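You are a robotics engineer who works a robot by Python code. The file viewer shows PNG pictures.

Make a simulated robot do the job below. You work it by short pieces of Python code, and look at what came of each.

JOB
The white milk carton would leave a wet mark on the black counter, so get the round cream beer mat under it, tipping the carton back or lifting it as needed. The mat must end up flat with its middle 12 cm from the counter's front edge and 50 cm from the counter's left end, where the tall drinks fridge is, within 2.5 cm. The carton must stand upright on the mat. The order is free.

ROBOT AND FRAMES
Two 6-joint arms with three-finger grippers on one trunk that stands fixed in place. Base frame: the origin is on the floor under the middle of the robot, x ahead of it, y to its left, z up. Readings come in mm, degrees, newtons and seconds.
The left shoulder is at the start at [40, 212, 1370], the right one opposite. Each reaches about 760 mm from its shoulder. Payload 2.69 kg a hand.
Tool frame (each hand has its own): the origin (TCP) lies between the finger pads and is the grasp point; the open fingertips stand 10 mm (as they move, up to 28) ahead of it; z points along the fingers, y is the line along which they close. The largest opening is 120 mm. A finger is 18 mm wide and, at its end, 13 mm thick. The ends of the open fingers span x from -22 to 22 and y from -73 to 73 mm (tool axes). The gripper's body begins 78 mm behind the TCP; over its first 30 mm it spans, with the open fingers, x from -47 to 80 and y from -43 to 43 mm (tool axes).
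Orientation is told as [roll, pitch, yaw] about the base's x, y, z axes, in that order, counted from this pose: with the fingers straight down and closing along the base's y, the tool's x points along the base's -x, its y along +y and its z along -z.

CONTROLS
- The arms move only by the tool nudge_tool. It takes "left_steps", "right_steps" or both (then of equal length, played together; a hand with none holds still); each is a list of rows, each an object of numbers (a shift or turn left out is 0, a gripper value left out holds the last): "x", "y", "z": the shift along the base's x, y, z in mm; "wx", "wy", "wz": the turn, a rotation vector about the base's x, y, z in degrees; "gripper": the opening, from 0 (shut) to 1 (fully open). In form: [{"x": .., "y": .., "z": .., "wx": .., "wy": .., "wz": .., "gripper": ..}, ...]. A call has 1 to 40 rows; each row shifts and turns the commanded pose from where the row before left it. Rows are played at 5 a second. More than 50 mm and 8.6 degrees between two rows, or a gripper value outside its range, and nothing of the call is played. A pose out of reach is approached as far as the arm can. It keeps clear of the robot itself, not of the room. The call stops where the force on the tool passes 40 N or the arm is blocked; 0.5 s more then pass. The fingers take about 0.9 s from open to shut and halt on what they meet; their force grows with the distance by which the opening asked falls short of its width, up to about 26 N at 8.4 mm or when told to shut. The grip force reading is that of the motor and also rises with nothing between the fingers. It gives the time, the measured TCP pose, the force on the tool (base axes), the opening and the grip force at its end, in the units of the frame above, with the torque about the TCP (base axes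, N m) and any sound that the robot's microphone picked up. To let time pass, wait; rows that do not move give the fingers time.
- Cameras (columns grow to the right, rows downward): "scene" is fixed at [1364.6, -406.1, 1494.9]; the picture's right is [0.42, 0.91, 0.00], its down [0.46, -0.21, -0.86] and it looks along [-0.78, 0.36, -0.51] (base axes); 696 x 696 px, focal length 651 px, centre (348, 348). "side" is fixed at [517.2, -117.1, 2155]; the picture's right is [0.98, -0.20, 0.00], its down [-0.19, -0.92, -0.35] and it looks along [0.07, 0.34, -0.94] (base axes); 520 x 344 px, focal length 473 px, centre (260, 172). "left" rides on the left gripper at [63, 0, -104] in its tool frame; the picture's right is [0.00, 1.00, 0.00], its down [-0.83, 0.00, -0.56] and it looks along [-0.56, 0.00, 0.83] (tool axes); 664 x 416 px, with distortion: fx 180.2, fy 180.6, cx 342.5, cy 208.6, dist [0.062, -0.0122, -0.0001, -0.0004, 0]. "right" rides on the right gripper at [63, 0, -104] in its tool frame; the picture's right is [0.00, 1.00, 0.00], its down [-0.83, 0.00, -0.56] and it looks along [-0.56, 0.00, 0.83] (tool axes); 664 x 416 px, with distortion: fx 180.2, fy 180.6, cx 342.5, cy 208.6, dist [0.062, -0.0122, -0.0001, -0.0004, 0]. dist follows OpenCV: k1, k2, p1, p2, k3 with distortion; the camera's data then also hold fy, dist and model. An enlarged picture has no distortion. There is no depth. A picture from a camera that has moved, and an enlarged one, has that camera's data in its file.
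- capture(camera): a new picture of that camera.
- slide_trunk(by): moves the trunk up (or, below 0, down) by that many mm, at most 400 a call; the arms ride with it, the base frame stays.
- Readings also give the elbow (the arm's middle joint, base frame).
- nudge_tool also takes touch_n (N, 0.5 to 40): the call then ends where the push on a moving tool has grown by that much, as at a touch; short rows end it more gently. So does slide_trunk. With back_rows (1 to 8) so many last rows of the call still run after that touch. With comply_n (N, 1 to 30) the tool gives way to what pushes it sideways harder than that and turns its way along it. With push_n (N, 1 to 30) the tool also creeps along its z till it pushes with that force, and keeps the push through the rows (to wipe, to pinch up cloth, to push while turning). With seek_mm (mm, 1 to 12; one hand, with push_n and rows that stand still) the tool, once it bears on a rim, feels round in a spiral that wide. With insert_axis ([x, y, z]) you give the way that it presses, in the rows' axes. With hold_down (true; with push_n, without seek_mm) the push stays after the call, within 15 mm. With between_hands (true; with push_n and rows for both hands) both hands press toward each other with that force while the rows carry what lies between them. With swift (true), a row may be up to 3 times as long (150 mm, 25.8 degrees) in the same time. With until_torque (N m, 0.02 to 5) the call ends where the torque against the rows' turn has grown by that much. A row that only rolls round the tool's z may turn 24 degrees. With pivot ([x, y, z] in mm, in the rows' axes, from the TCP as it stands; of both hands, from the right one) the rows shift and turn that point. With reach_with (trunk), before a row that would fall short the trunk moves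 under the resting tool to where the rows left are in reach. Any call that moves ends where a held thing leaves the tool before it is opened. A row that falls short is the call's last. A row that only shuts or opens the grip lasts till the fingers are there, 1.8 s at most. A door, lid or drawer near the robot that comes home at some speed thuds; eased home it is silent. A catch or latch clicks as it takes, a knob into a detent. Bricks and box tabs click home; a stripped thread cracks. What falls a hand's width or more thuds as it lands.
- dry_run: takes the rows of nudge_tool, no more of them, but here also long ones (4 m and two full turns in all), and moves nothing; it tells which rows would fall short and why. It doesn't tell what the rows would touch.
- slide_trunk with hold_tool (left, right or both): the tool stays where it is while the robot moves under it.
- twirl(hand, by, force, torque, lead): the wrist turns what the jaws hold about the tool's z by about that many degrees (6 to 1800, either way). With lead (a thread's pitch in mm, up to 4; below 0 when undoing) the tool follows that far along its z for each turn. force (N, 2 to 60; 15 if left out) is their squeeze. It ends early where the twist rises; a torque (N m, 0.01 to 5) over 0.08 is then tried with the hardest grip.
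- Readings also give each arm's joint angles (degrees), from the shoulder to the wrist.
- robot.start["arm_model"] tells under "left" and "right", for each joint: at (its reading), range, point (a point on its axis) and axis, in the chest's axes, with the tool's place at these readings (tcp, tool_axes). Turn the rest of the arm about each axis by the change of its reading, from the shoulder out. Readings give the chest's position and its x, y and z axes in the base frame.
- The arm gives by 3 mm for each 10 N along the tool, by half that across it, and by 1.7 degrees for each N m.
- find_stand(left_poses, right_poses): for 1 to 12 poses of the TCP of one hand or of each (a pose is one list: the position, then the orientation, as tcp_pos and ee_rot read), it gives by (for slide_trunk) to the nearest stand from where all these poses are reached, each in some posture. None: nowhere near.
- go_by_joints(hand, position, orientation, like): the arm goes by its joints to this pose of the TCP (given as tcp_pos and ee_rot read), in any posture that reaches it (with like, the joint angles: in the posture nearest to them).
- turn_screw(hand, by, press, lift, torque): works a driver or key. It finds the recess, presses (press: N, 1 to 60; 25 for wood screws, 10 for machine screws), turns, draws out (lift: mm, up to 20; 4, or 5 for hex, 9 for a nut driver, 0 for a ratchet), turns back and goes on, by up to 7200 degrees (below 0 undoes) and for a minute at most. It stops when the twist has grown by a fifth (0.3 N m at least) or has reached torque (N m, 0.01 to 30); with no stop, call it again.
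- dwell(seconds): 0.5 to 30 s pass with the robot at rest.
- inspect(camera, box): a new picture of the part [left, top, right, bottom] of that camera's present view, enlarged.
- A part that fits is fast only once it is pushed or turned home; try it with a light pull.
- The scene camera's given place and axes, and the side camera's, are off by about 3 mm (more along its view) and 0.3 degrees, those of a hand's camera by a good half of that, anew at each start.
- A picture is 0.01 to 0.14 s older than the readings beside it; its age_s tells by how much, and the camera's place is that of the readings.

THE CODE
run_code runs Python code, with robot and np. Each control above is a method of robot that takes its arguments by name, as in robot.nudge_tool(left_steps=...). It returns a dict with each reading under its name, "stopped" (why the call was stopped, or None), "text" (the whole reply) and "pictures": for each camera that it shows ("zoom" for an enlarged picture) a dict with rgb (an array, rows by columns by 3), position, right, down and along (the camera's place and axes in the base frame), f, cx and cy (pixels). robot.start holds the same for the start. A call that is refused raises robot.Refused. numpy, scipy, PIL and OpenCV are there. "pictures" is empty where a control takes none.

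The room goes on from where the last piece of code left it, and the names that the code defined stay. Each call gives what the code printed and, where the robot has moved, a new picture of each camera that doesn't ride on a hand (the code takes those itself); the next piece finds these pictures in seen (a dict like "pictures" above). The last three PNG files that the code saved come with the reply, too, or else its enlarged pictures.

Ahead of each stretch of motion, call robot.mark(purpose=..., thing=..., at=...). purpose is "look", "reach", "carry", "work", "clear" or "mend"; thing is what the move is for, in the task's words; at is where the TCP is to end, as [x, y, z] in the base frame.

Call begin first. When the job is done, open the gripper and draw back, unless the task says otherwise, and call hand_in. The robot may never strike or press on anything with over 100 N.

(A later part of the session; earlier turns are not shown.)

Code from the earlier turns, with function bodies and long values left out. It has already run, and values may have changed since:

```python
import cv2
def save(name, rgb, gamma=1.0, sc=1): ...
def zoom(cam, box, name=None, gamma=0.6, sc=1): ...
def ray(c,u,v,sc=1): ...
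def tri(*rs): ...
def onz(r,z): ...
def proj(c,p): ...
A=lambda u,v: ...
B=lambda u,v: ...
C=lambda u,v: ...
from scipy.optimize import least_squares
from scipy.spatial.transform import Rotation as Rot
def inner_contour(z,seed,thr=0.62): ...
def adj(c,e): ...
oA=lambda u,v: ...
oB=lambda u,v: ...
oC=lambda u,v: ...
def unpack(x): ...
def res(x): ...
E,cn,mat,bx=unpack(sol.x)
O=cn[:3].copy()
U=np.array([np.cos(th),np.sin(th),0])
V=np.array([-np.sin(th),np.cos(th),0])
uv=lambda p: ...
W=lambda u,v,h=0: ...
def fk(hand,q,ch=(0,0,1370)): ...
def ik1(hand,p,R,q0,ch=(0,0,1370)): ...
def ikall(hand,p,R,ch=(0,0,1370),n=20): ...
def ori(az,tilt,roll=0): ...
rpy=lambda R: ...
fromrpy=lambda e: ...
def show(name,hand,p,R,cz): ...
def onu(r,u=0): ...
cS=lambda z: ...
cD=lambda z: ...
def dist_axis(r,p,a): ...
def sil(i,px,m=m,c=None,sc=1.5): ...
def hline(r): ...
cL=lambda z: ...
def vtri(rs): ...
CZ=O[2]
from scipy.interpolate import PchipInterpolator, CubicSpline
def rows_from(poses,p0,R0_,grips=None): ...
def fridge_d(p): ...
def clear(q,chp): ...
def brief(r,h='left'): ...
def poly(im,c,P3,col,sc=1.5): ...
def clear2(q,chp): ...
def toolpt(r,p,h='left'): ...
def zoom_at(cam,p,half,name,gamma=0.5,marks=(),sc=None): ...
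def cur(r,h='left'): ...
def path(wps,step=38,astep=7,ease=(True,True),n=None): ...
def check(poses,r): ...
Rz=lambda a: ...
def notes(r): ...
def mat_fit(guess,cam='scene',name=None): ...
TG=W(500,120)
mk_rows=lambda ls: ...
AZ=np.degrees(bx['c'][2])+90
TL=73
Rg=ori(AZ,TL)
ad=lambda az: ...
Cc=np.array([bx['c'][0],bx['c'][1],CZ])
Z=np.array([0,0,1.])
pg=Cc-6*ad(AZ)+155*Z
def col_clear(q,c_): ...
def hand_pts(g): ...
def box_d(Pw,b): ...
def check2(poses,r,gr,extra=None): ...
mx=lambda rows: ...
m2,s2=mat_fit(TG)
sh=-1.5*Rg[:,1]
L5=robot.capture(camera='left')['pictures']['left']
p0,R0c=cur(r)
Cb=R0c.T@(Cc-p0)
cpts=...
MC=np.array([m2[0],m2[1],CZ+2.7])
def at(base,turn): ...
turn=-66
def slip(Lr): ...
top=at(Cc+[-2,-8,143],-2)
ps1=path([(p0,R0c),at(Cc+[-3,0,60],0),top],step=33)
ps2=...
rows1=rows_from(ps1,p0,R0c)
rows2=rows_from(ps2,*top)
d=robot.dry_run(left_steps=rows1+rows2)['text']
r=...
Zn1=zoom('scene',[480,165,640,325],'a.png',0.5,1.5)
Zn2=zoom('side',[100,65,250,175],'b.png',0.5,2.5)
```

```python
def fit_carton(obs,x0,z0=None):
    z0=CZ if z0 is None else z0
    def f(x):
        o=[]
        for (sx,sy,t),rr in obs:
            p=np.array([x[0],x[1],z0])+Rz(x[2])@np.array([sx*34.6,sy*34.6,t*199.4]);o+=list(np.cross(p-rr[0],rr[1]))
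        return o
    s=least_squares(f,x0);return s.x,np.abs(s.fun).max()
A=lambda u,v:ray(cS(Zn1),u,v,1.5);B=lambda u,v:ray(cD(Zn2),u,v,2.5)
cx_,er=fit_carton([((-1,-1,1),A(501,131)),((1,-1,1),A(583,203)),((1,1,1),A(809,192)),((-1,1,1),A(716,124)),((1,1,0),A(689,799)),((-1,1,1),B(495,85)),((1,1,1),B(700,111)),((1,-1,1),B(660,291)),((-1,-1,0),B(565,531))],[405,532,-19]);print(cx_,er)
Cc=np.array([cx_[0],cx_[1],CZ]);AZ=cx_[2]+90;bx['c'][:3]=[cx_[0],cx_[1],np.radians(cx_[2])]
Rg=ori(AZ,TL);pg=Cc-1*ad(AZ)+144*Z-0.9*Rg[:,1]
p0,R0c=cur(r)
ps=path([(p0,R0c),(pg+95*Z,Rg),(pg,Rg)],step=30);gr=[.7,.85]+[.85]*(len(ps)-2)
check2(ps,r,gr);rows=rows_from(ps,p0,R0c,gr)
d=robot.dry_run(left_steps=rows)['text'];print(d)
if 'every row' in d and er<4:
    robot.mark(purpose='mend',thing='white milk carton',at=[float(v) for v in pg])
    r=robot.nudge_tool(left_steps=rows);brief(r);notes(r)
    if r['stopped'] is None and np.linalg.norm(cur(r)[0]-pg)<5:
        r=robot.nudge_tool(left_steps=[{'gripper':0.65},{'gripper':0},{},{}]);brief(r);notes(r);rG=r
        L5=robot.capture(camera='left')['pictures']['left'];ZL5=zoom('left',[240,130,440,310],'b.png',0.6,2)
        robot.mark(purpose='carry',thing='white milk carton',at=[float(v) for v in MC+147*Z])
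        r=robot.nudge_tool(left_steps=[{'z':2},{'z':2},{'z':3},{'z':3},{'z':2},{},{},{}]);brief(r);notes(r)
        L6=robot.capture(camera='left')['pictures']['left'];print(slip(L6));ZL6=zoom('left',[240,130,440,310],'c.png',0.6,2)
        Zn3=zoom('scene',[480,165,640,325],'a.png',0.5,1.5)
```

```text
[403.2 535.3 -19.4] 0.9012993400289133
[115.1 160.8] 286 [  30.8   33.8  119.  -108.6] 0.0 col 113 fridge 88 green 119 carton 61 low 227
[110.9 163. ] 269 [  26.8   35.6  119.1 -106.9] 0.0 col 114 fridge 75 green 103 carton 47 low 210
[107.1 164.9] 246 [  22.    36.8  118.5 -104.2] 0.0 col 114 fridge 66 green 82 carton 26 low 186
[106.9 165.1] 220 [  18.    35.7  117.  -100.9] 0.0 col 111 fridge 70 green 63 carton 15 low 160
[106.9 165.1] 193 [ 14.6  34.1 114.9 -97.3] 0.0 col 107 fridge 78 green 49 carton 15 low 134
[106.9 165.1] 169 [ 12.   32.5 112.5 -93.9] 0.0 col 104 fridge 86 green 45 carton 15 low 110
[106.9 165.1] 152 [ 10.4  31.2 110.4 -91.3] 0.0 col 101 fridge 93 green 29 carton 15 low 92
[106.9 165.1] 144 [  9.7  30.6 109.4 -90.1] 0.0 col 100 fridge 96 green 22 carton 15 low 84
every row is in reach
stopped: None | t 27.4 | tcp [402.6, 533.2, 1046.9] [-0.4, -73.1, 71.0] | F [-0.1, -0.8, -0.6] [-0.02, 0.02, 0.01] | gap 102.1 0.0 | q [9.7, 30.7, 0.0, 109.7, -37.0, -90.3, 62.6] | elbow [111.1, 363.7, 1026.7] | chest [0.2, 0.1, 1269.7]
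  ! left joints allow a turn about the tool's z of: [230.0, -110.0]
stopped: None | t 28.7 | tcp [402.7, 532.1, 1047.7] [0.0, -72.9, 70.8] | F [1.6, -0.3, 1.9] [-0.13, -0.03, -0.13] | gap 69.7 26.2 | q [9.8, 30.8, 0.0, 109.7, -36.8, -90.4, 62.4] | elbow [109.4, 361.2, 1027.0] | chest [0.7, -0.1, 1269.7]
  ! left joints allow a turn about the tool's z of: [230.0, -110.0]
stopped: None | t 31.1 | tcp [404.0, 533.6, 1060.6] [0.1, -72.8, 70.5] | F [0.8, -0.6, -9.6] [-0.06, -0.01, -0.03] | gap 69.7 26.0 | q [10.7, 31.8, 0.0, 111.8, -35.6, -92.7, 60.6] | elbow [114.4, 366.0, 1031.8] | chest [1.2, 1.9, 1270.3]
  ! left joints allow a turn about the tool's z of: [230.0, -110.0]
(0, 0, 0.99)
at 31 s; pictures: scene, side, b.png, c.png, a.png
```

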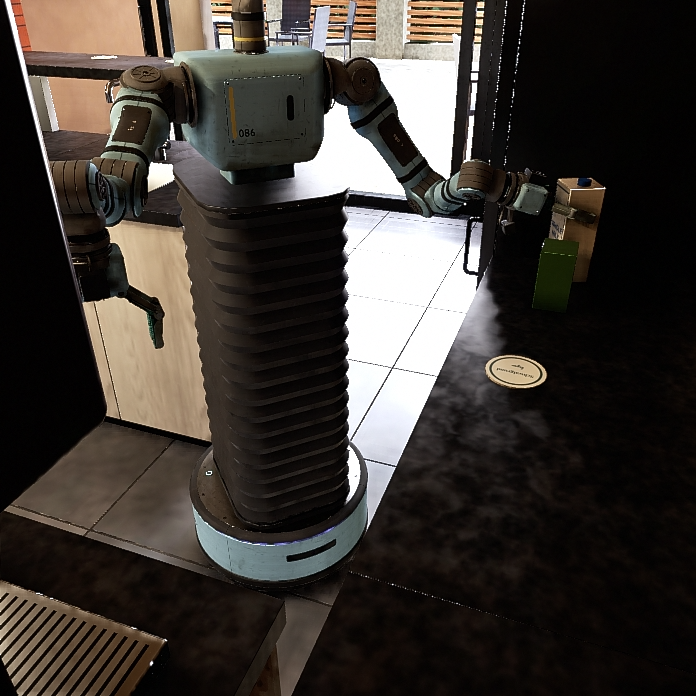

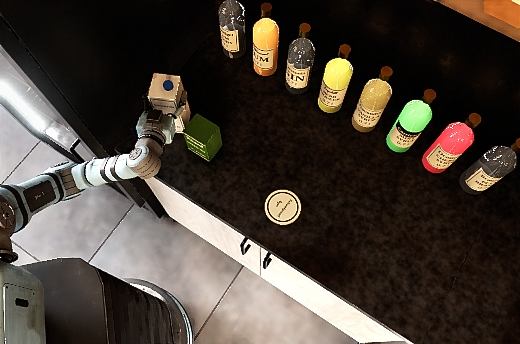

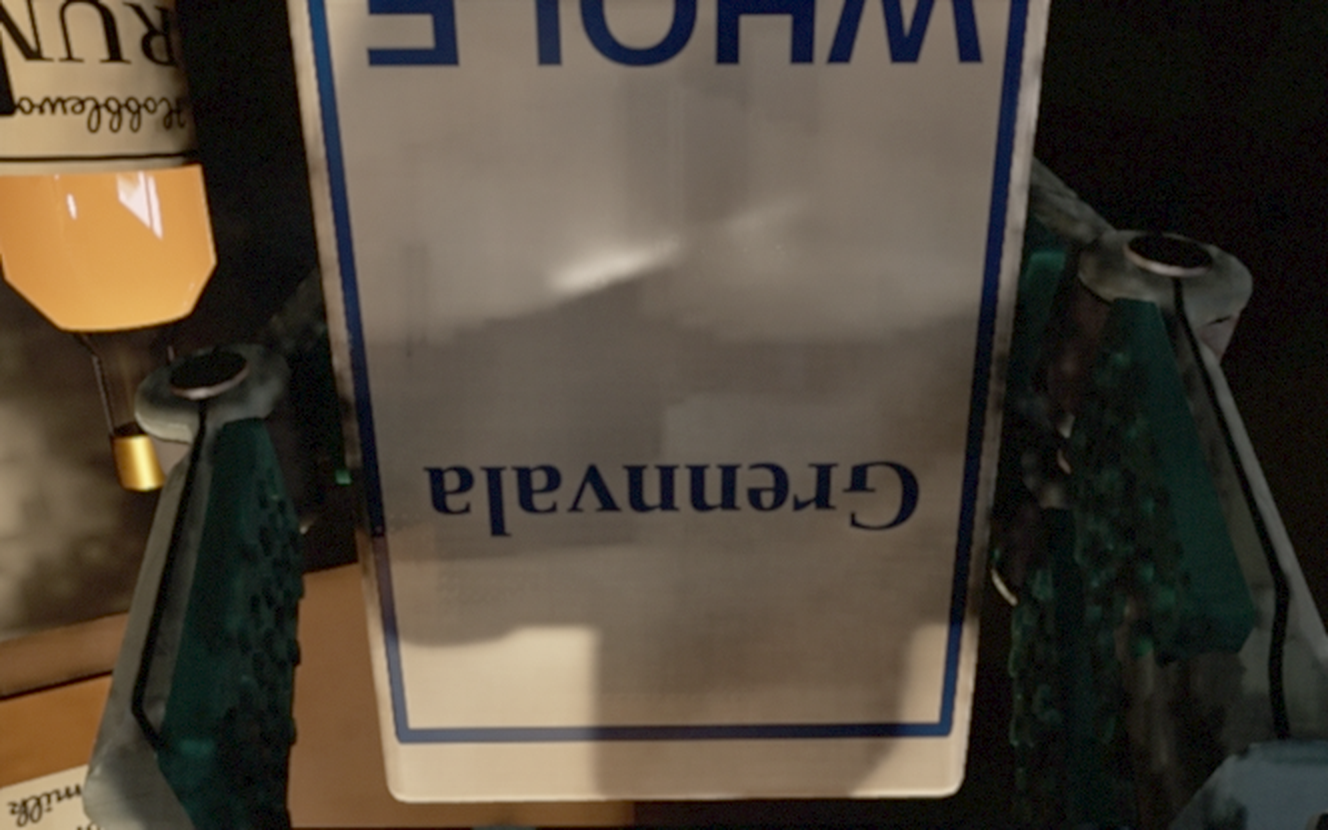

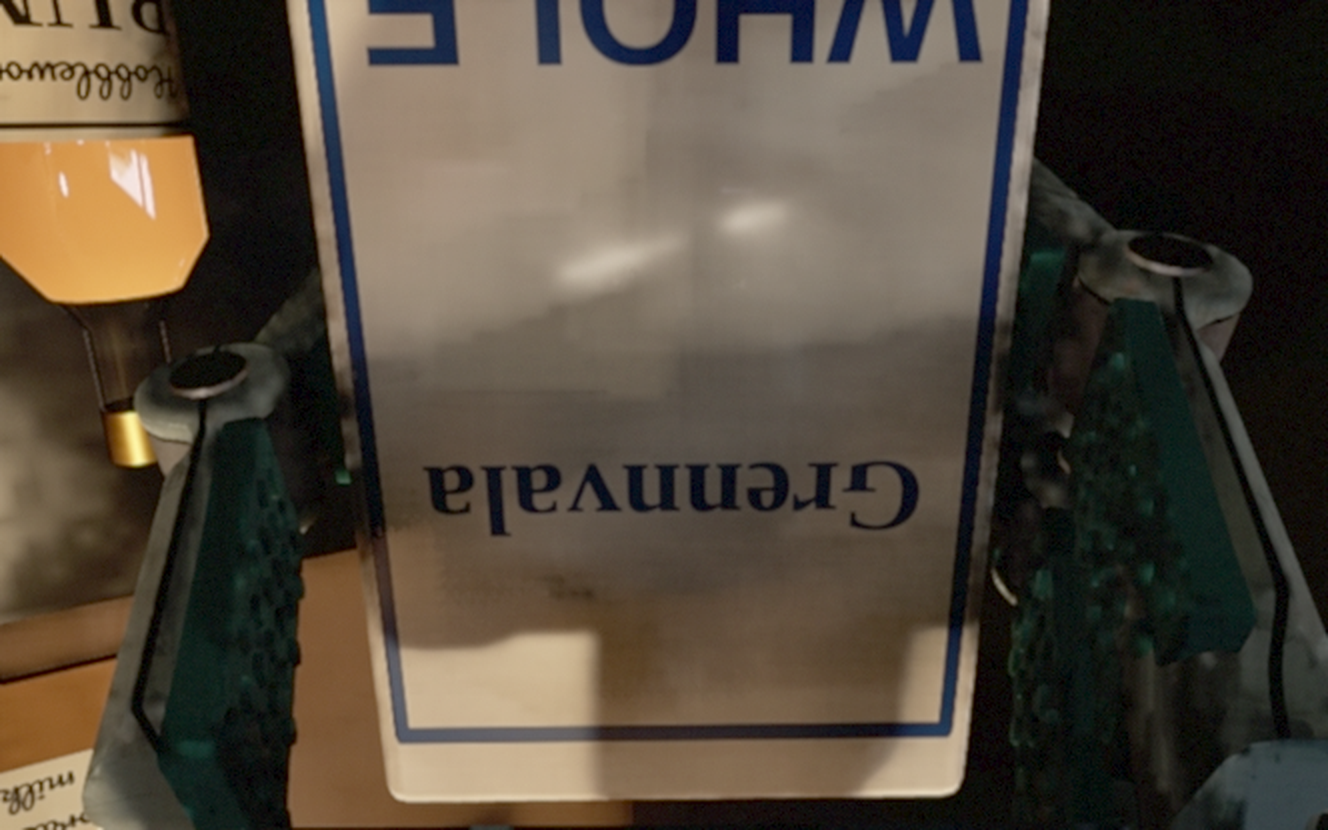

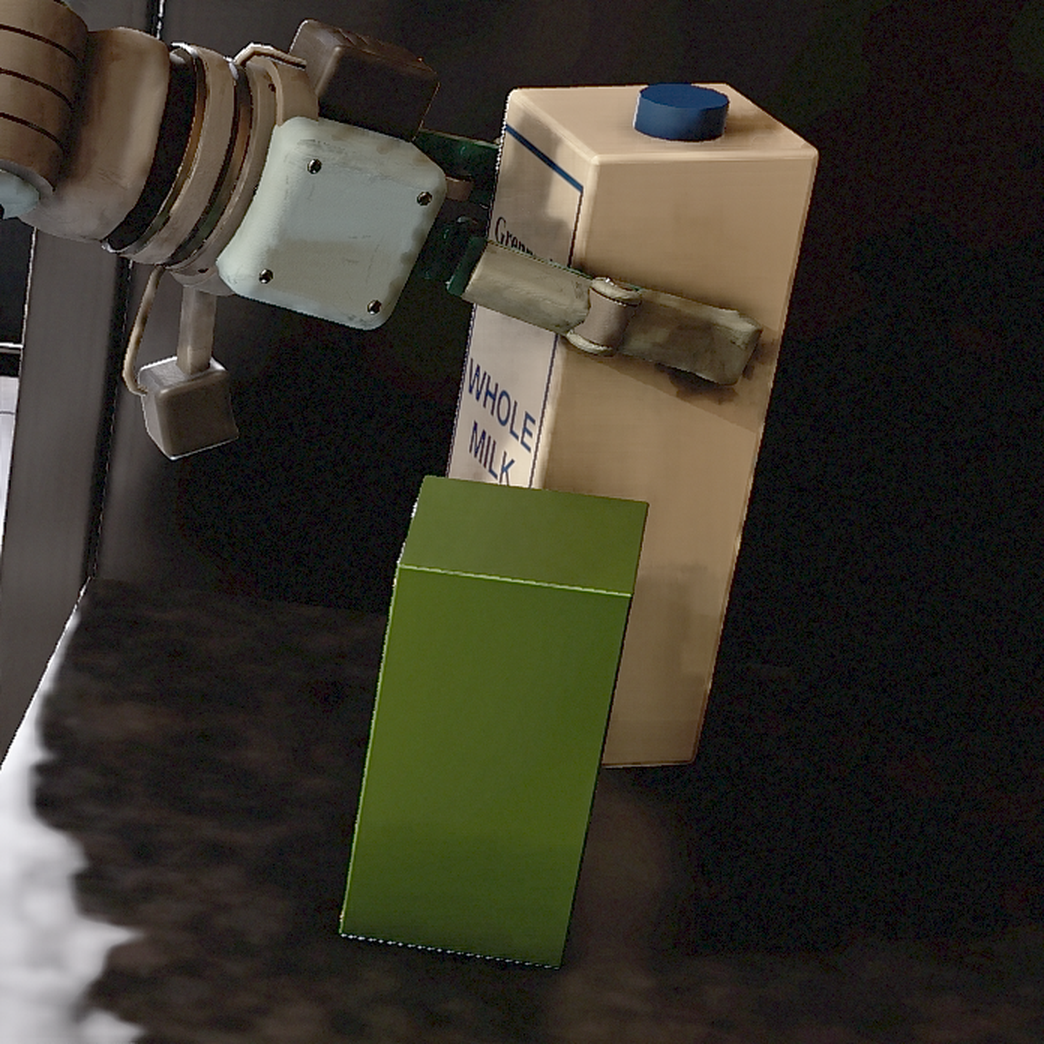

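```python
pG,RG=cur(rG);Cb=RG.T@(Cc-pG);print(Cb)
ring=[(a,b) for a in np.linspace(-35,35,8) for b in(-35,35)]+[(b,a) for a in np.linspace(-35,35,8) for b in(-35,35)]
cpts=np.array([RG.T@(Cc+Rz(AZ)@np.array([a,b,h])-pG) for a,b in ring for h in(0,60,120)])
corn=np.array([RG.T@(Cc+Rz(AZ)@np.array([a,b,h])-pG) for a in(-34.6,34.6) for b in(-34.6,34.6) for h in(0,199.4)])
p0,R0c=cur(r)
def at(base,az): R=Rz(az-AZ)@RG;return (base-R@Cb,R)
wps=[(p0,R0c),at(W(116,112,14),58),at(W(150,70,15),47),at(W(205,58,15),38),at(W(270,58,15),29),at(W(385,80,16),16),at(MC+13*Z,6)]
ps=path(wps,step=18,astep=5);print(len(ps))
check2(ps,r,[.58]*40,cpts);rows=rows_from(ps,p0,R0c);print(mx(rows))
print(robot.dry_run(left_steps=rows)['text'])
```

```text
[137.9   0.6  45.7]
29
[107.2 159.2] 158 [  9.3  32.2 113.6 -92.8] 0.0 col 104 fridge 89 green 27 carton -4 low 13
[107.2 146.9] 158 [  5.8  33.6 118.1 -93.2] 0.0 col 106 fridge 87 green 28 carton -15 low 13
[109.1 130.7] 159 [  1.5  35.1 123.6 -93.5] 0.0 col 109 fridge 88 green 28 carton -30 low 14
[114.2 114.5] 159 [ -2.4  35.9 128.6 -93. ] 0.0 col 110 fridge 94 green 29 carton -22 low 14
[123.1 100.4] 159 [ -5.2  35.5 132.5 -91.8] 0.0 col 109 fridge 102 green 23 carton -9 low 14
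[134.   85.9] 160 [ -7.4  33.9 136.  -90.1] 0.0 col 107 fridge 114 green 14 carton 2 low 15
[145.5  72.3] 160 [ -9.   31.6 138.9 -88. ] 0.0 col 103 fridge 127 green 6 carton 18 low 15
[157.9  61.8] 160 [ -9.9  28.9 140.8 -85.6] 0.0 col 97 fridge 140 green 18 carton 32 low 15
[174.9  57.2] 160 [ -8.9  25.1 140.9 -82.8] 0.0 col 88 fridge 152 green 23 carton 43 low 15
[193.9  55.7] 160 [ -7.2  21.3 140.2 -80. ] 0.0 col 79 fridge 165 green 23 carton 52 low 15
[211.6  54.1] 160 [ -5.7  18.  139.4 -77.4] 0.0 col 71 fridge 177 green 21 carton 60 low 15
[229.2  53.2] 160 [ -4.1  15.2 138.4 -75.1] 0.0 col 64 fridge 188 green 21 carton 72 low 15
[246.9  53.4] 160 [ -2.5  12.6 137.  -73. ] 0.0 col 57 fridge 199 green 19 carton 82 low 15
[264.5  54.4] 160 [ -0.7  10.3 135.4 -71. ] 0.0 col 50 fridge 208 green 17 carton 94 low 15
[281.8  56.1] 160 [  1.2   8.3 133.5 -69.3] 0.0 col 45 fridge 217 green 16 carton 107 low 15
[299.2  58.4] 160 [  3.1   6.6 131.3 -67.7] 0.0 col 40 fridge 224 green 27 carton 122 low 15
[316.5  61.3] 161 [  5.2   5.1 128.9 -66.1] 0.0 col 36 fridge 231 green 39 carton 137 low 15
[333.9  64.7] 161 [  7.3   3.8 126.3 -64.7] 0.0 col 32 fridge 237 green 50 carton 148 low 16
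[351.2  68.6] 161 [  9.4   2.7 123.5 -63.2] 0.0 col 29 fridge 242 green 64 carton 160 low 16
[368.3  72.8] 161 [ 11.6   1.7 120.4 -61.7] 0.0 col 26 fridge 247 green 76 carton 173 low 16
[385.2  77.3] 161 [ 13.9   0.9 117.2 -60.2] 0.0 col 24 fridge 251 green 85 carton 184 low 16
[402.   82.1] 161 [ 16.2   0.1 113.8 -58.6] 0.0 col 23 fridge 255 green 96 carton 196 low 16
[418.7  87.2] 161 [ 18.5  -0.5 110.1 -56.9] 0.0 col 23 fridge 259 green 108 carton 209 low 16
[435.4  92.6] 161 [ 20.9  -1.  106.2 -55.2] 0.0 col 24 fridge 262 green 120 carton 222 low 16
[452.   98.4] 161 [ 23.4  -1.5 102.  -53.3] 0.0 col 25 fridge 266 green 134 carton 232 low 16
[468.5 104.5] 161 [ 26.   -1.8  97.6 -51.3] 0.0 col 27 fridge 269 green 146 carton 239 low 16
[483.3 110.4] 161 [ 28.5  -2.1  93.3 -49.4] 0.0 col 29 fridge 270 green 152 carton 247 low 16
[493.9 114.8] 161 [ 30.3  -2.3  90.  -47.8] 0.0 col 30 fridge 272 green 156 carton 253 low 16
[498.8 116.8] 161 [ 31.2  -2.4  88.4 -47.1] 0.0 col 31 fridge 272 green 159 carton 256 low 16
(np.float64(19.00119655200422), np.float64(3.771209586166287))
every row is in reach
at 31 s; pictures: scene, side
```

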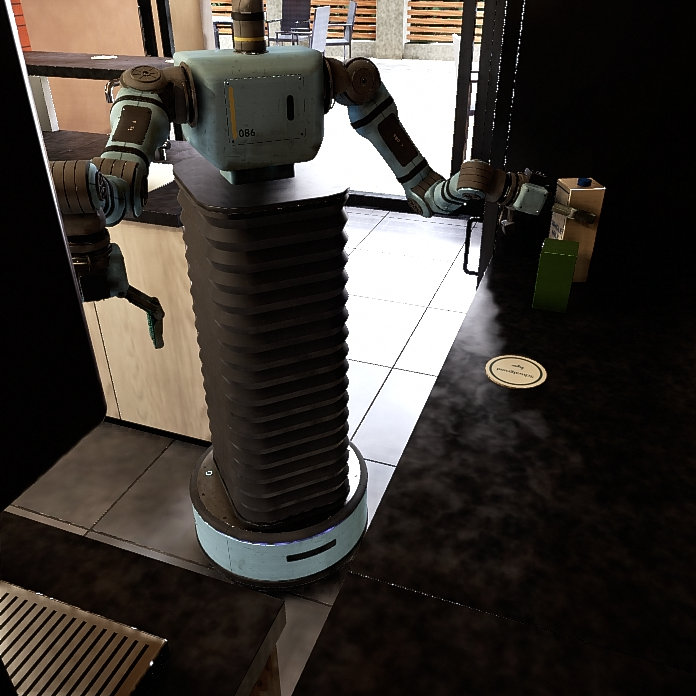

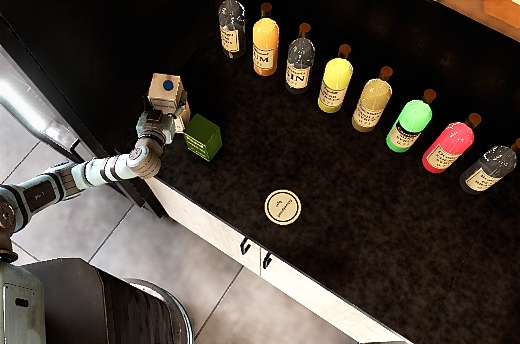

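```python
def gentle(wps,step=15,ramp=4):
    ps_=np.array([w[0] for w in wps]);Rs=Rot.from_matrix([w[1] for w in wps])
    s=np.r_[0,np.cumsum(np.linalg.norm(np.diff(ps_,axis=0),axis=1))]
    sp=PchipInterpolator(s,(ps_-O)@np.c_[U,V,Z]);rv=PchipInterpolator(s,(Rs*Rs[0].inv()).as_rotvec())
    n=int(np.ceil(s[-1]/step+ramp));k=np.arange(n)+.5;w=np.minimum(1,np.minimum(k,n-k)/ramp)
    return [(O+np.c_[U,V,Z]@sp(x),(Rot.from_rotvec(rv(x))*Rs[0]).as_matrix()) for x in np.cumsum(w)/w.sum()*s[-1]]
mid=at(W(385,80,16),16)
ps1=gentle([(p0,R0c),at(W(108,112,14),55),at(W(119,78,15),46),at(W(148,58,15),41),at(W(205,55,15),36),at(W(278,55,15),28),mid])
ps2=gentle([mid,at(MC+12*Z,6)],ramp=3)
check2(ps1+ps2,r,[.58]*60,cpts);rows1=rows_from(ps1,p0,R0c);rows2=rows_from(ps2,*mid)
gmin=min(box_d(p+np.r_[hand_pts(.58),cpts]@R.T,bx['g']) for p,R in ps1)
d=robot.dry_run(left_steps=rows1)['text'];print(d,gmin,len(rows1))
if 'every row' in d and gmin>15:
    robot.mark(purpose='carry',thing='white milk carton',at=[float(v) for v in at(MC,6)[0]])
    r=robot.nudge_tool(left_steps=rows1);brief(r);notes(r)
    L6=robot.capture(camera='left')['pictures']['left'];sl=slip(L6);print('slip px',sl,'base',uv(toolpt(r,Cb)),toolpt(r,Cb)[2]-CZ)
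    if r['stopped'] is None and abs(sl[0])<4 and abs(sl[1])<6 and sl[2]>.5 and r['left_wrist_force'][2]<-8.5 and np.linalg.norm(cur(r)[0]-mid[0])<6:
        pc,Rc=cur(r);rows2=rows_from(gentle([(pc,Rc),at(MC+12*Z,6)],ramp=3),pc,Rc)
        r=robot.nudge_tool(left_steps=rows2);brief(r);notes(r)
        L6=robot.capture(camera='left')['pictures']['left'];print('slip px',slip(L6),'base vs mat',toolpt(r,Cb)-MC)
    save('c.png',L6['rgb'],0.7,2)
    mk=[toolpt(r,c_) for c_ in corn]
    z1=zoom_at('scene',toolpt(r,Cb)+95*Z,100,'a.png',marks=mk);z2=zoom_at('side',toolpt(r,Cb)+95*Z,45,'b.png',marks=mk)
```

```text
[107.4 163.1] 158 [ 10.3  31.8 112.2 -92.5] 0.0 col 103 fridge 90 green 27 carton -1 low 13
[107.4 157.5] 158 [  8.4  32.8 114.6 -92.6] 0.0 col 105 fridge 87 green 27 carton -6 low 13
[107.5 148.2] 158 [  5.3  34.5 118.4 -92.6] 0.0 col 108 fridge 84 green 28 carton -14 low 13
[107.9 135.4] 159 [  0.9  37.1 123.2 -92.6] 0.0 col 112 fridge 82 green 29 carton -26 low 13
[108.5 120.9] 159 [ -4.2  40.4 128.2 -92.2] 0.0 col 118 fridge 83 green 33 carton -29 low 14
[109.3 106.6] 159 [ -9.5  44.1 132.7 -91.6] 0.0 col 125 fridge 78 green 36 carton -18 low 14
[112.4  91.6] 160 [-14.5  47.4 136.9 -90.6] 0.0 col 131 fridge 78 green 34 carton -6 low 15
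[117.9  77.9] 160 [-18.4  49.2 140.1 -89.3] 0.0 col 135 fridge 83 green 27 carton 5 low 15
[126.1  67. ] 160 [-19.7  47.7 142.3 -87.9] 0.0 col 133 fridge 92 green 22 carton 14 low 15
[139.1  57.8] 160 [-18.5  42.6 143.6 -86. ] 0.0 col 124 fridge 107 green 24 carton 27 low 15
[152.7  54.3] 160 [-16.5  37.9 143.7 -84.1] 0.0 col 116 fridge 119 green 27 carton 35 low 15
[166.8  53.1] 160 [-14.   33.2 143.2 -82.3] 0.0 col 107 fridge 131 green 27 carton 42 low 15
[181.7  52.3] 160 [-11.4  28.3 142.4 -80.5] 0.0 col 96 fridge 145 green 27 carton 49 low 15
[196.8  51.9] 160 [ -9.   23.7 141.4 -78.7] 0.0 col 85 fridge 159 green 25 carton 56 low 15
[211.5  51.8] 160 [ -7.   20.  140.3 -77. ] 0.0 col 76 fridge 170 green 22 carton 62 low 15
[226.2  51.8] 160 [ -5.2  16.8 139.2 -75.2] 0.0 col 68 fridge 182 green 22 carton 71 low 15
[240.9  51.8] 160 [ -3.5  14.  138.  -73.5] 0.0 col 60 fridge 193 green 21 carton 79 low 15
[255.5  51.8] 160 [ -2.   11.4 136.7 -71.9] 0.0 col 53 fridge 204 green 20 carton 89 low 15
[270.1  51.8] 160 [ -0.5   9.  135.3 -70.4] 0.0 col 47 fridge 215 green 19 carton 100 low 15
[284.5  52. ] 160 [  1.    6.8 133.8 -68.9] 0.0 col 41 fridge 224 green 21 carton 112 low 15
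[298.9  53.1] 160 [  2.6   5.  132.1 -67.6] 0.0 col 35 fridge 232 green 30 carton 124 low 15
[313.2  55.3] 160 [  4.2   3.7 130.2 -66.3] 0.0 col 30 fridge 238 green 42 carton 137 low 15
[327.5  58.4] 160 [  6.    2.7 128.  -65.1] 0.0 col 27 fridge 243 green 48 carton 147 low 15
[341.7  62.3] 161 [  7.8   1.9 125.6 -64. ] 0.0 col 26 fridge 246 green 57 carton 156 low 15
[355.9  66.8] 161 [  9.7   1.5 123.  -62.8] 0.0 col 25 fridge 248 green 69 carton 165 low 16
[368.2  71.1] 161 [ 11.5   1.2 120.7 -61.7] 0.0 col 24 fridge 250 green 77 carton 174 low 16
[377.   74.3] 161 [ 12.7   1.  118.9 -60.9] 0.0 col 24 fridge 250 green 81 carton 179 low 16
[382.2  76.3] 161 [ 13.5   0.9 117.8 -60.5] 0.0 col 24 fridge 251 green 83 carton 182 low 16
[384.  77.] 161 [ 13.7   0.9 117.4 -60.3] 0.0 col 24 fridge 251 green 84 carton 184 low 16
[386.1  77.7] 161 [ 14.    0.8 117.  -60.1] 0.0 col 24 fridge 251 green 86 carton 185 low 16
[392.5  79.9] 161 [ 14.9   0.5 115.6 -59.5] 0.0 col 23 fridge 253 green 90 carton 189 low 16
[403.1  83.6] 161 [ 16.5   0.1 113.2 -58.4] 0.0 col 23 fridge 255 green 97 carton 197 low 16
[415.9  88. ] 161 [ 18.3  -0.4 110.3 -57.1] 0.0 col 23 fridge 258 green 105 carton 206 low 16
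[428.6  92.5] 161 [ 20.2  -0.8 107.3 -55.7] 0.0 col 24 fridge 260 green 114 carton 216 low 15
[441.4  96.9] 161 [ 22.1  -1.1 104.1 -54.3] 0.0 col 24 fridge 263 green 124 carton 227 low 15
[454.2 101.3] 160 [ 24.   -1.5 100.9 -52.8] 0.0 col 25 fridge 266 green 135 carton 232 low 15
[466.9 105.8] 160 [ 26.   -1.8  97.5 -51.2] 0.0 col 27 fridge 268 green 145 carton 238 low 15
[479.7 110.2] 160 [ 28.   -2.   93.9 -49.6] 0.0 col 28 fridge 270 green 150 carton 245 low 15
[490.3 113.9] 160 [ 29.7  -2.2  90.8 -48.1] 0.0 col 29 fridge 271 green 154 carton 251 low 15
[496.7 116.1] 160 [ 30.8  -2.3  88.9 -47.2] 0.0 col 30 fridge 272 green 157 carton 255 low 15
[498.8 116.8] 160 [ 31.1  -2.4  88.3 -46.9] 0.0 col 31 fridge 272 green 158 carton 256 low 15
every row is in reach 19.459777740501636 29
stopped: None | t 37.4 | tcp [537.7, 276.8, 1063.7] [0.0, -73.0, 16.4] | F [-0.3, -0.1, -10.9] [-0.01, 0.05, 0.0] | gap 69.7 26.2 | q [13.5, 1.2, 0.0, 117.8, -17.3, -60.5, 14.7] | elbow [135.8, 218.9, 996.4] | chest [1.2, 0.6, 1270.3]
  ! left joints allow a turn about the tool's z of: [180.0, -150.0]
slip px (0, -1, 0.96) base [384.5  80.7] 16.00571850152221
stopped: None | t 40.6 | tcp [646.8, 222.3, 1061.6] [-0.5, -72.6, 6.6] | F [0.6, 0.0, -10.9] [-0.01, 0.06, 0.0] | gap 69.7 25.9 | q [30.9, -2.3, 0.0, 88.9, -10.3, -47.4, 7.4] | elbow [216.6, 201.8, 1034.1] | chest [1.6, 0.2, 1270.3]
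  ! left joints allow a turn about the tool's z of: [180.0, -160.0]
slip px (0, -2, 0.94) base vs mat [-1.2 -1.3 11.2]
at 41 s; pictures: scene, side, c.png, a.png, b.png
```

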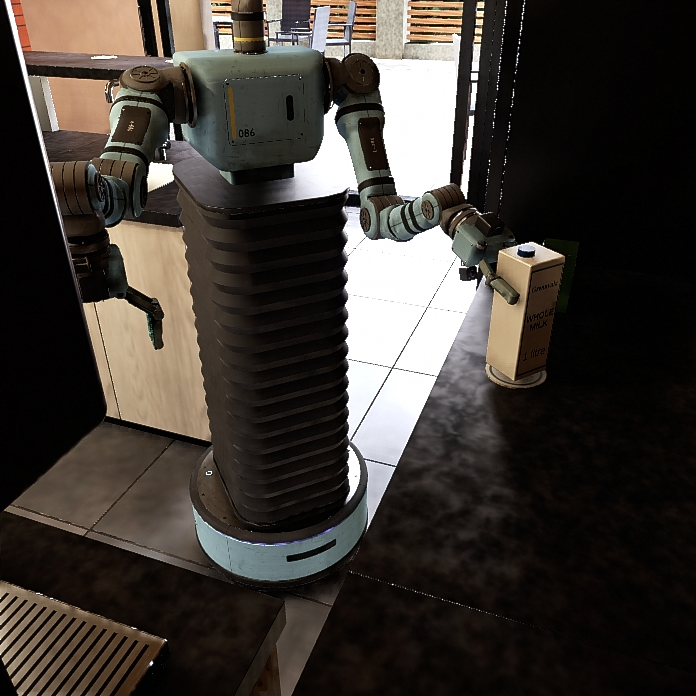

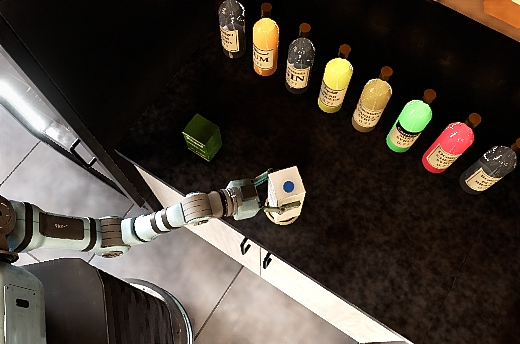

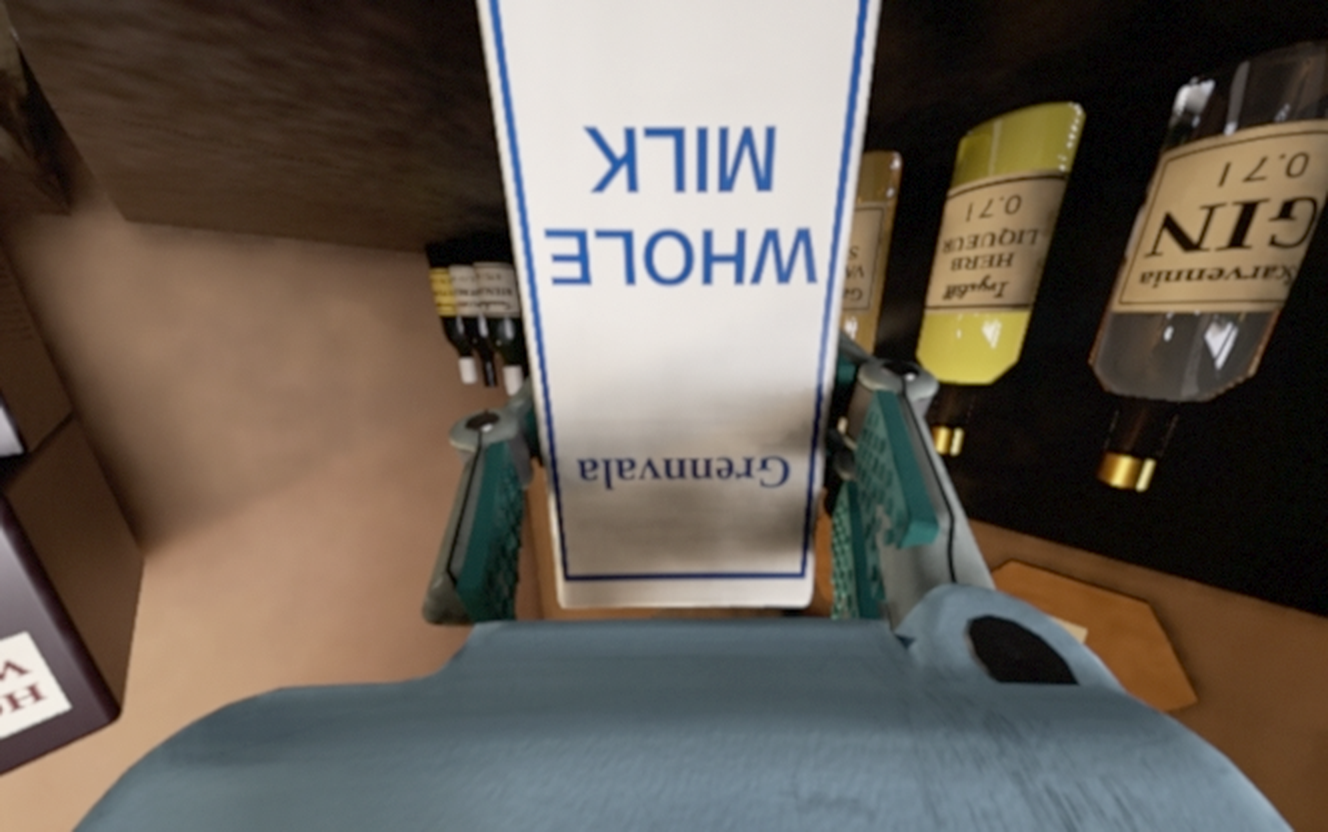

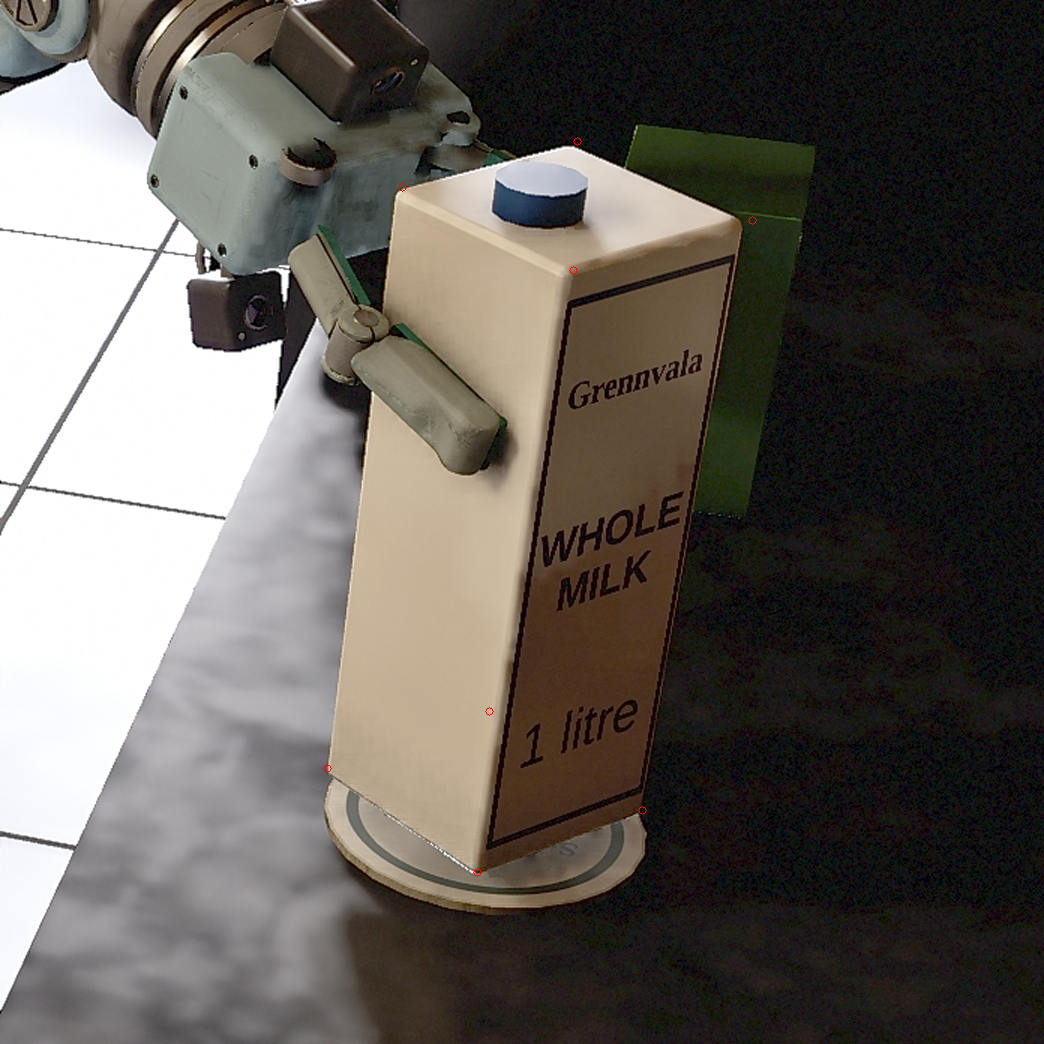

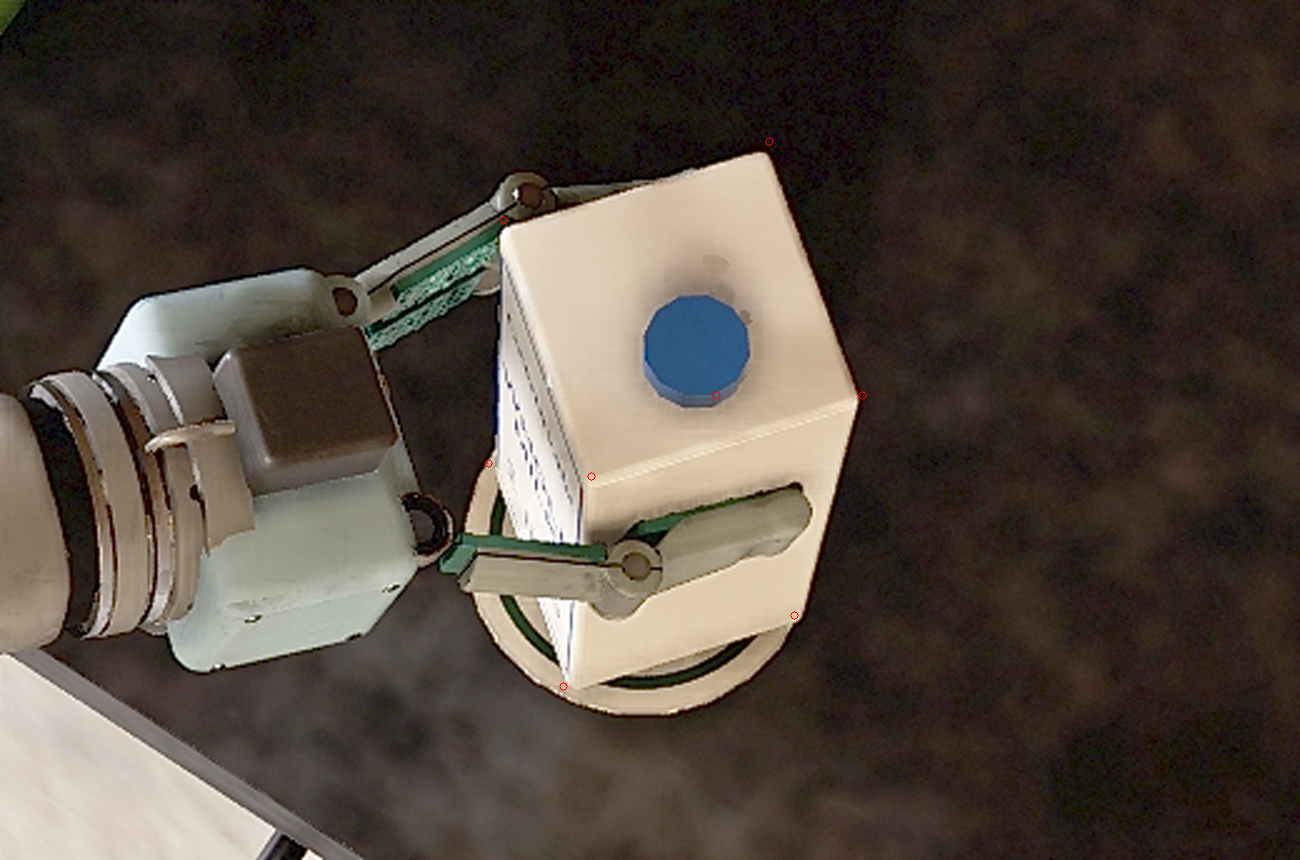

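```python
robot.mark(purpose='carry',thing='white milk carton',at=[647.0,224.0,1051.0])
r=robot.nudge_tool(left_steps=[{'z':-2,'y':1},{'z':-3,'y':1},{'z':-2}]+[{'z':-1.2}]*7,touch_n=9);brief(r);notes(r);print(toolpt(r,Cb)-MC)
z1=zoom_at('scene',MC+15*Z,50,'a.png')
```

```text
stopped: stopped in row 10 (left hand): the force on the tool changed by as much as was asked; the commanded pose now lies on the row's line, as far along as the tool got | t 43.2 | tcp [647.4, 223.2, 1050.9] [0.2, -72.7, 6.1] | F [0.1, 0.3, -4.5] [0.03, 0.11, 0.06] | gap 69.7 26.7 | q [30.2, -2.0, 0.0, 87.5, -10.3, -45.4, 7.8] | elbow [214.3, 200.9, 1026.7] | chest [1.4, 0.6, 1269.6]
  ! left joints allow a turn about the tool's z of: [180.0, -160.0]
  ! stopped in row 10 (left hand): the force on the tool changed by as much as was asked; the commanded pose now lies on the row's line, as far along as the tool got
[-0.4  0.1  0.5]
at 43 s; pictures: scene, side, a.png
```

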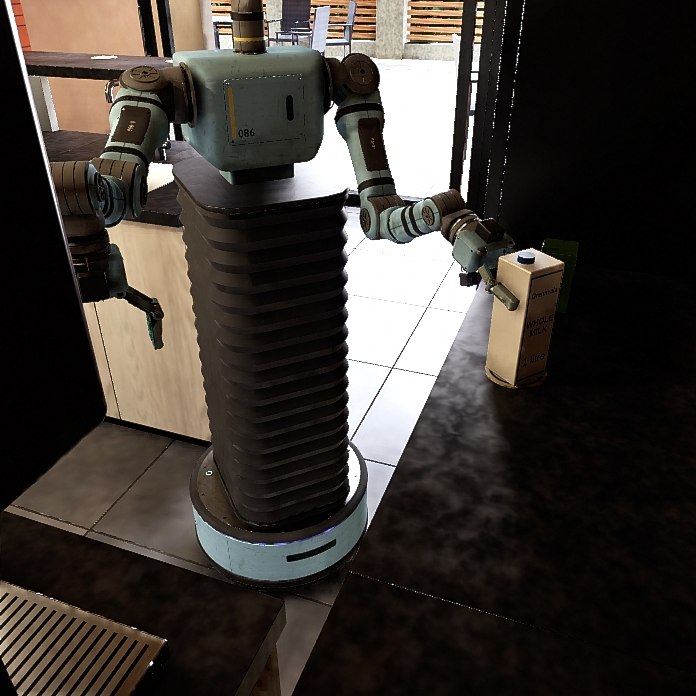

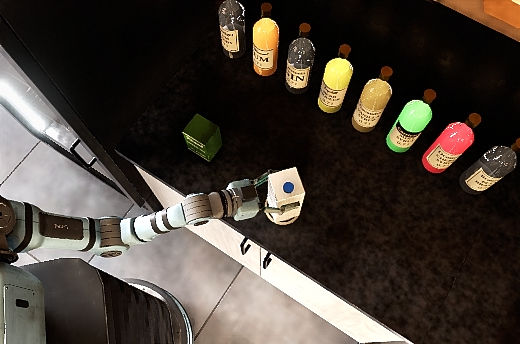

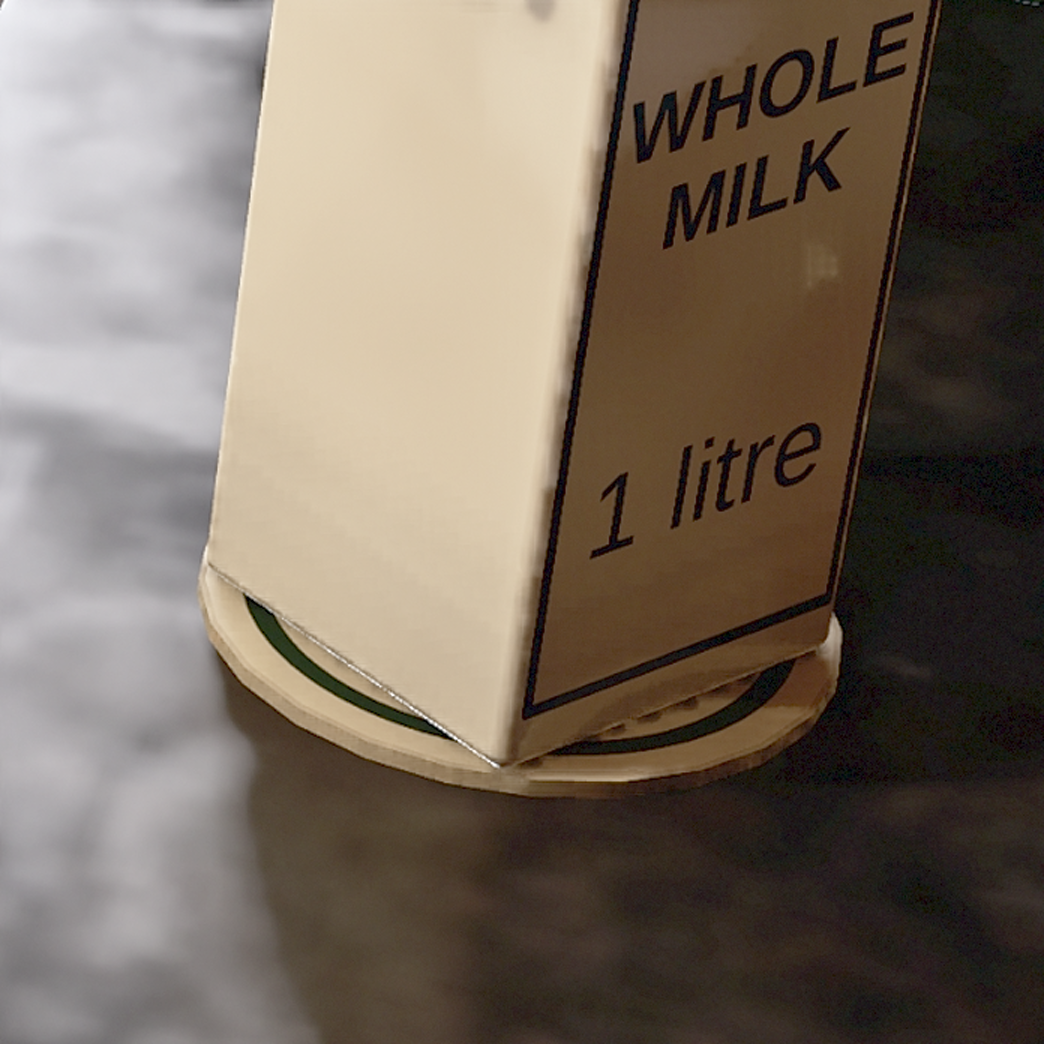

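```python
p0,R0c=cur(r);bx['c'][:3]=[MC[0],MC[1],np.radians(6)]
ps=path([(p0,R0c),(p0+[-60,-5,32],R0c),(p0+[-130,0,85],R0c)],step=30);gr=[1]*len(ps)
check2(ps,r,gr);rows=[{'z':-0.7,'gripper':0.62},{'gripper':0.9}]+rows_from(ps,p0,R0c,gr)
d=robot.dry_run(left_steps=rows)['text'];print(d)
if 'every row' in d:
    robot.mark(purpose='clear',thing='white milk carton',at=[float(v) for v in ps[-1][0]])
    r=robot.nudge_tool(left_steps=rows);brief(r);notes(r)
    z1=zoom_at('scene',MC+95*Z,100,'a.png');z2=zoom_at('side',MC+95*Z,45,'b.png')
    print(uv(mat_fit(TG)[0]),uv(mat_fit(TG,'side')[0]))
```

```text
[494.3 110.9] 152 [ 29.3  -2.4  89.9 -46.8] 0.0 col 27 fridge 273 green 147 carton 25 low 93
[484.3  98.3] 160 [ 27.   -3.   95.8 -50.4] 0.0 col 23 fridge 275 green 139 carton 24 low 101
[470.2  81.8] 171 [ 24.4  -3.7 103.4 -55.3] 0.0 col 18 fridge 278 green 132 carton 25 low 112
[454.1  65.3] 186 [ 22.3  -4.3 111.2 -60.8] 0.0 col 14 fridge 280 green 129 carton 34 low 127
[437.7  50. ] 201 [ 20.8  -4.7 118.5 -66.6] 0.0 col 11 fridge 282 green 130 carton 51 low 142
[422.8  37.3] 216 [ 20.2  -4.8 124.7 -72.1] 0.0 col 10 fridge 282 green 134 carton 72 low 157
[411.9  28.8] 228 [ 20.3  -4.7 129.  -76.3] 0.0 col 11 fridge 282 green 140 carton 87 low 169
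[406.8  25.2] 233 [ 20.4  -4.5 130.9 -78.4] 0.0 col 12 fridge 281 green 141 carton 94 low 174
every row is in reach
stopped: None | t 48.1 | tcp [515.3, 223.1, 1135.0] [-0.4, -72.7, 6.5] | F [0.1, 0.4, 0.3] [0.0, 0.02, 0.01] | gap 119.6 0.1 | q [20.1, -3.8, 0.0, 131.0, -8.3, -78.2, 0.6] | elbow [167.3, 191.6, 1003.5] | chest [0.4, -0.6, 1268.9]
  ! left joints allow a turn about the tool's z of: [170.0, -170.0]
[500.  118.6] [499.6 118.9]
at 48 s; pictures: scene, side, a.png, b.png
```

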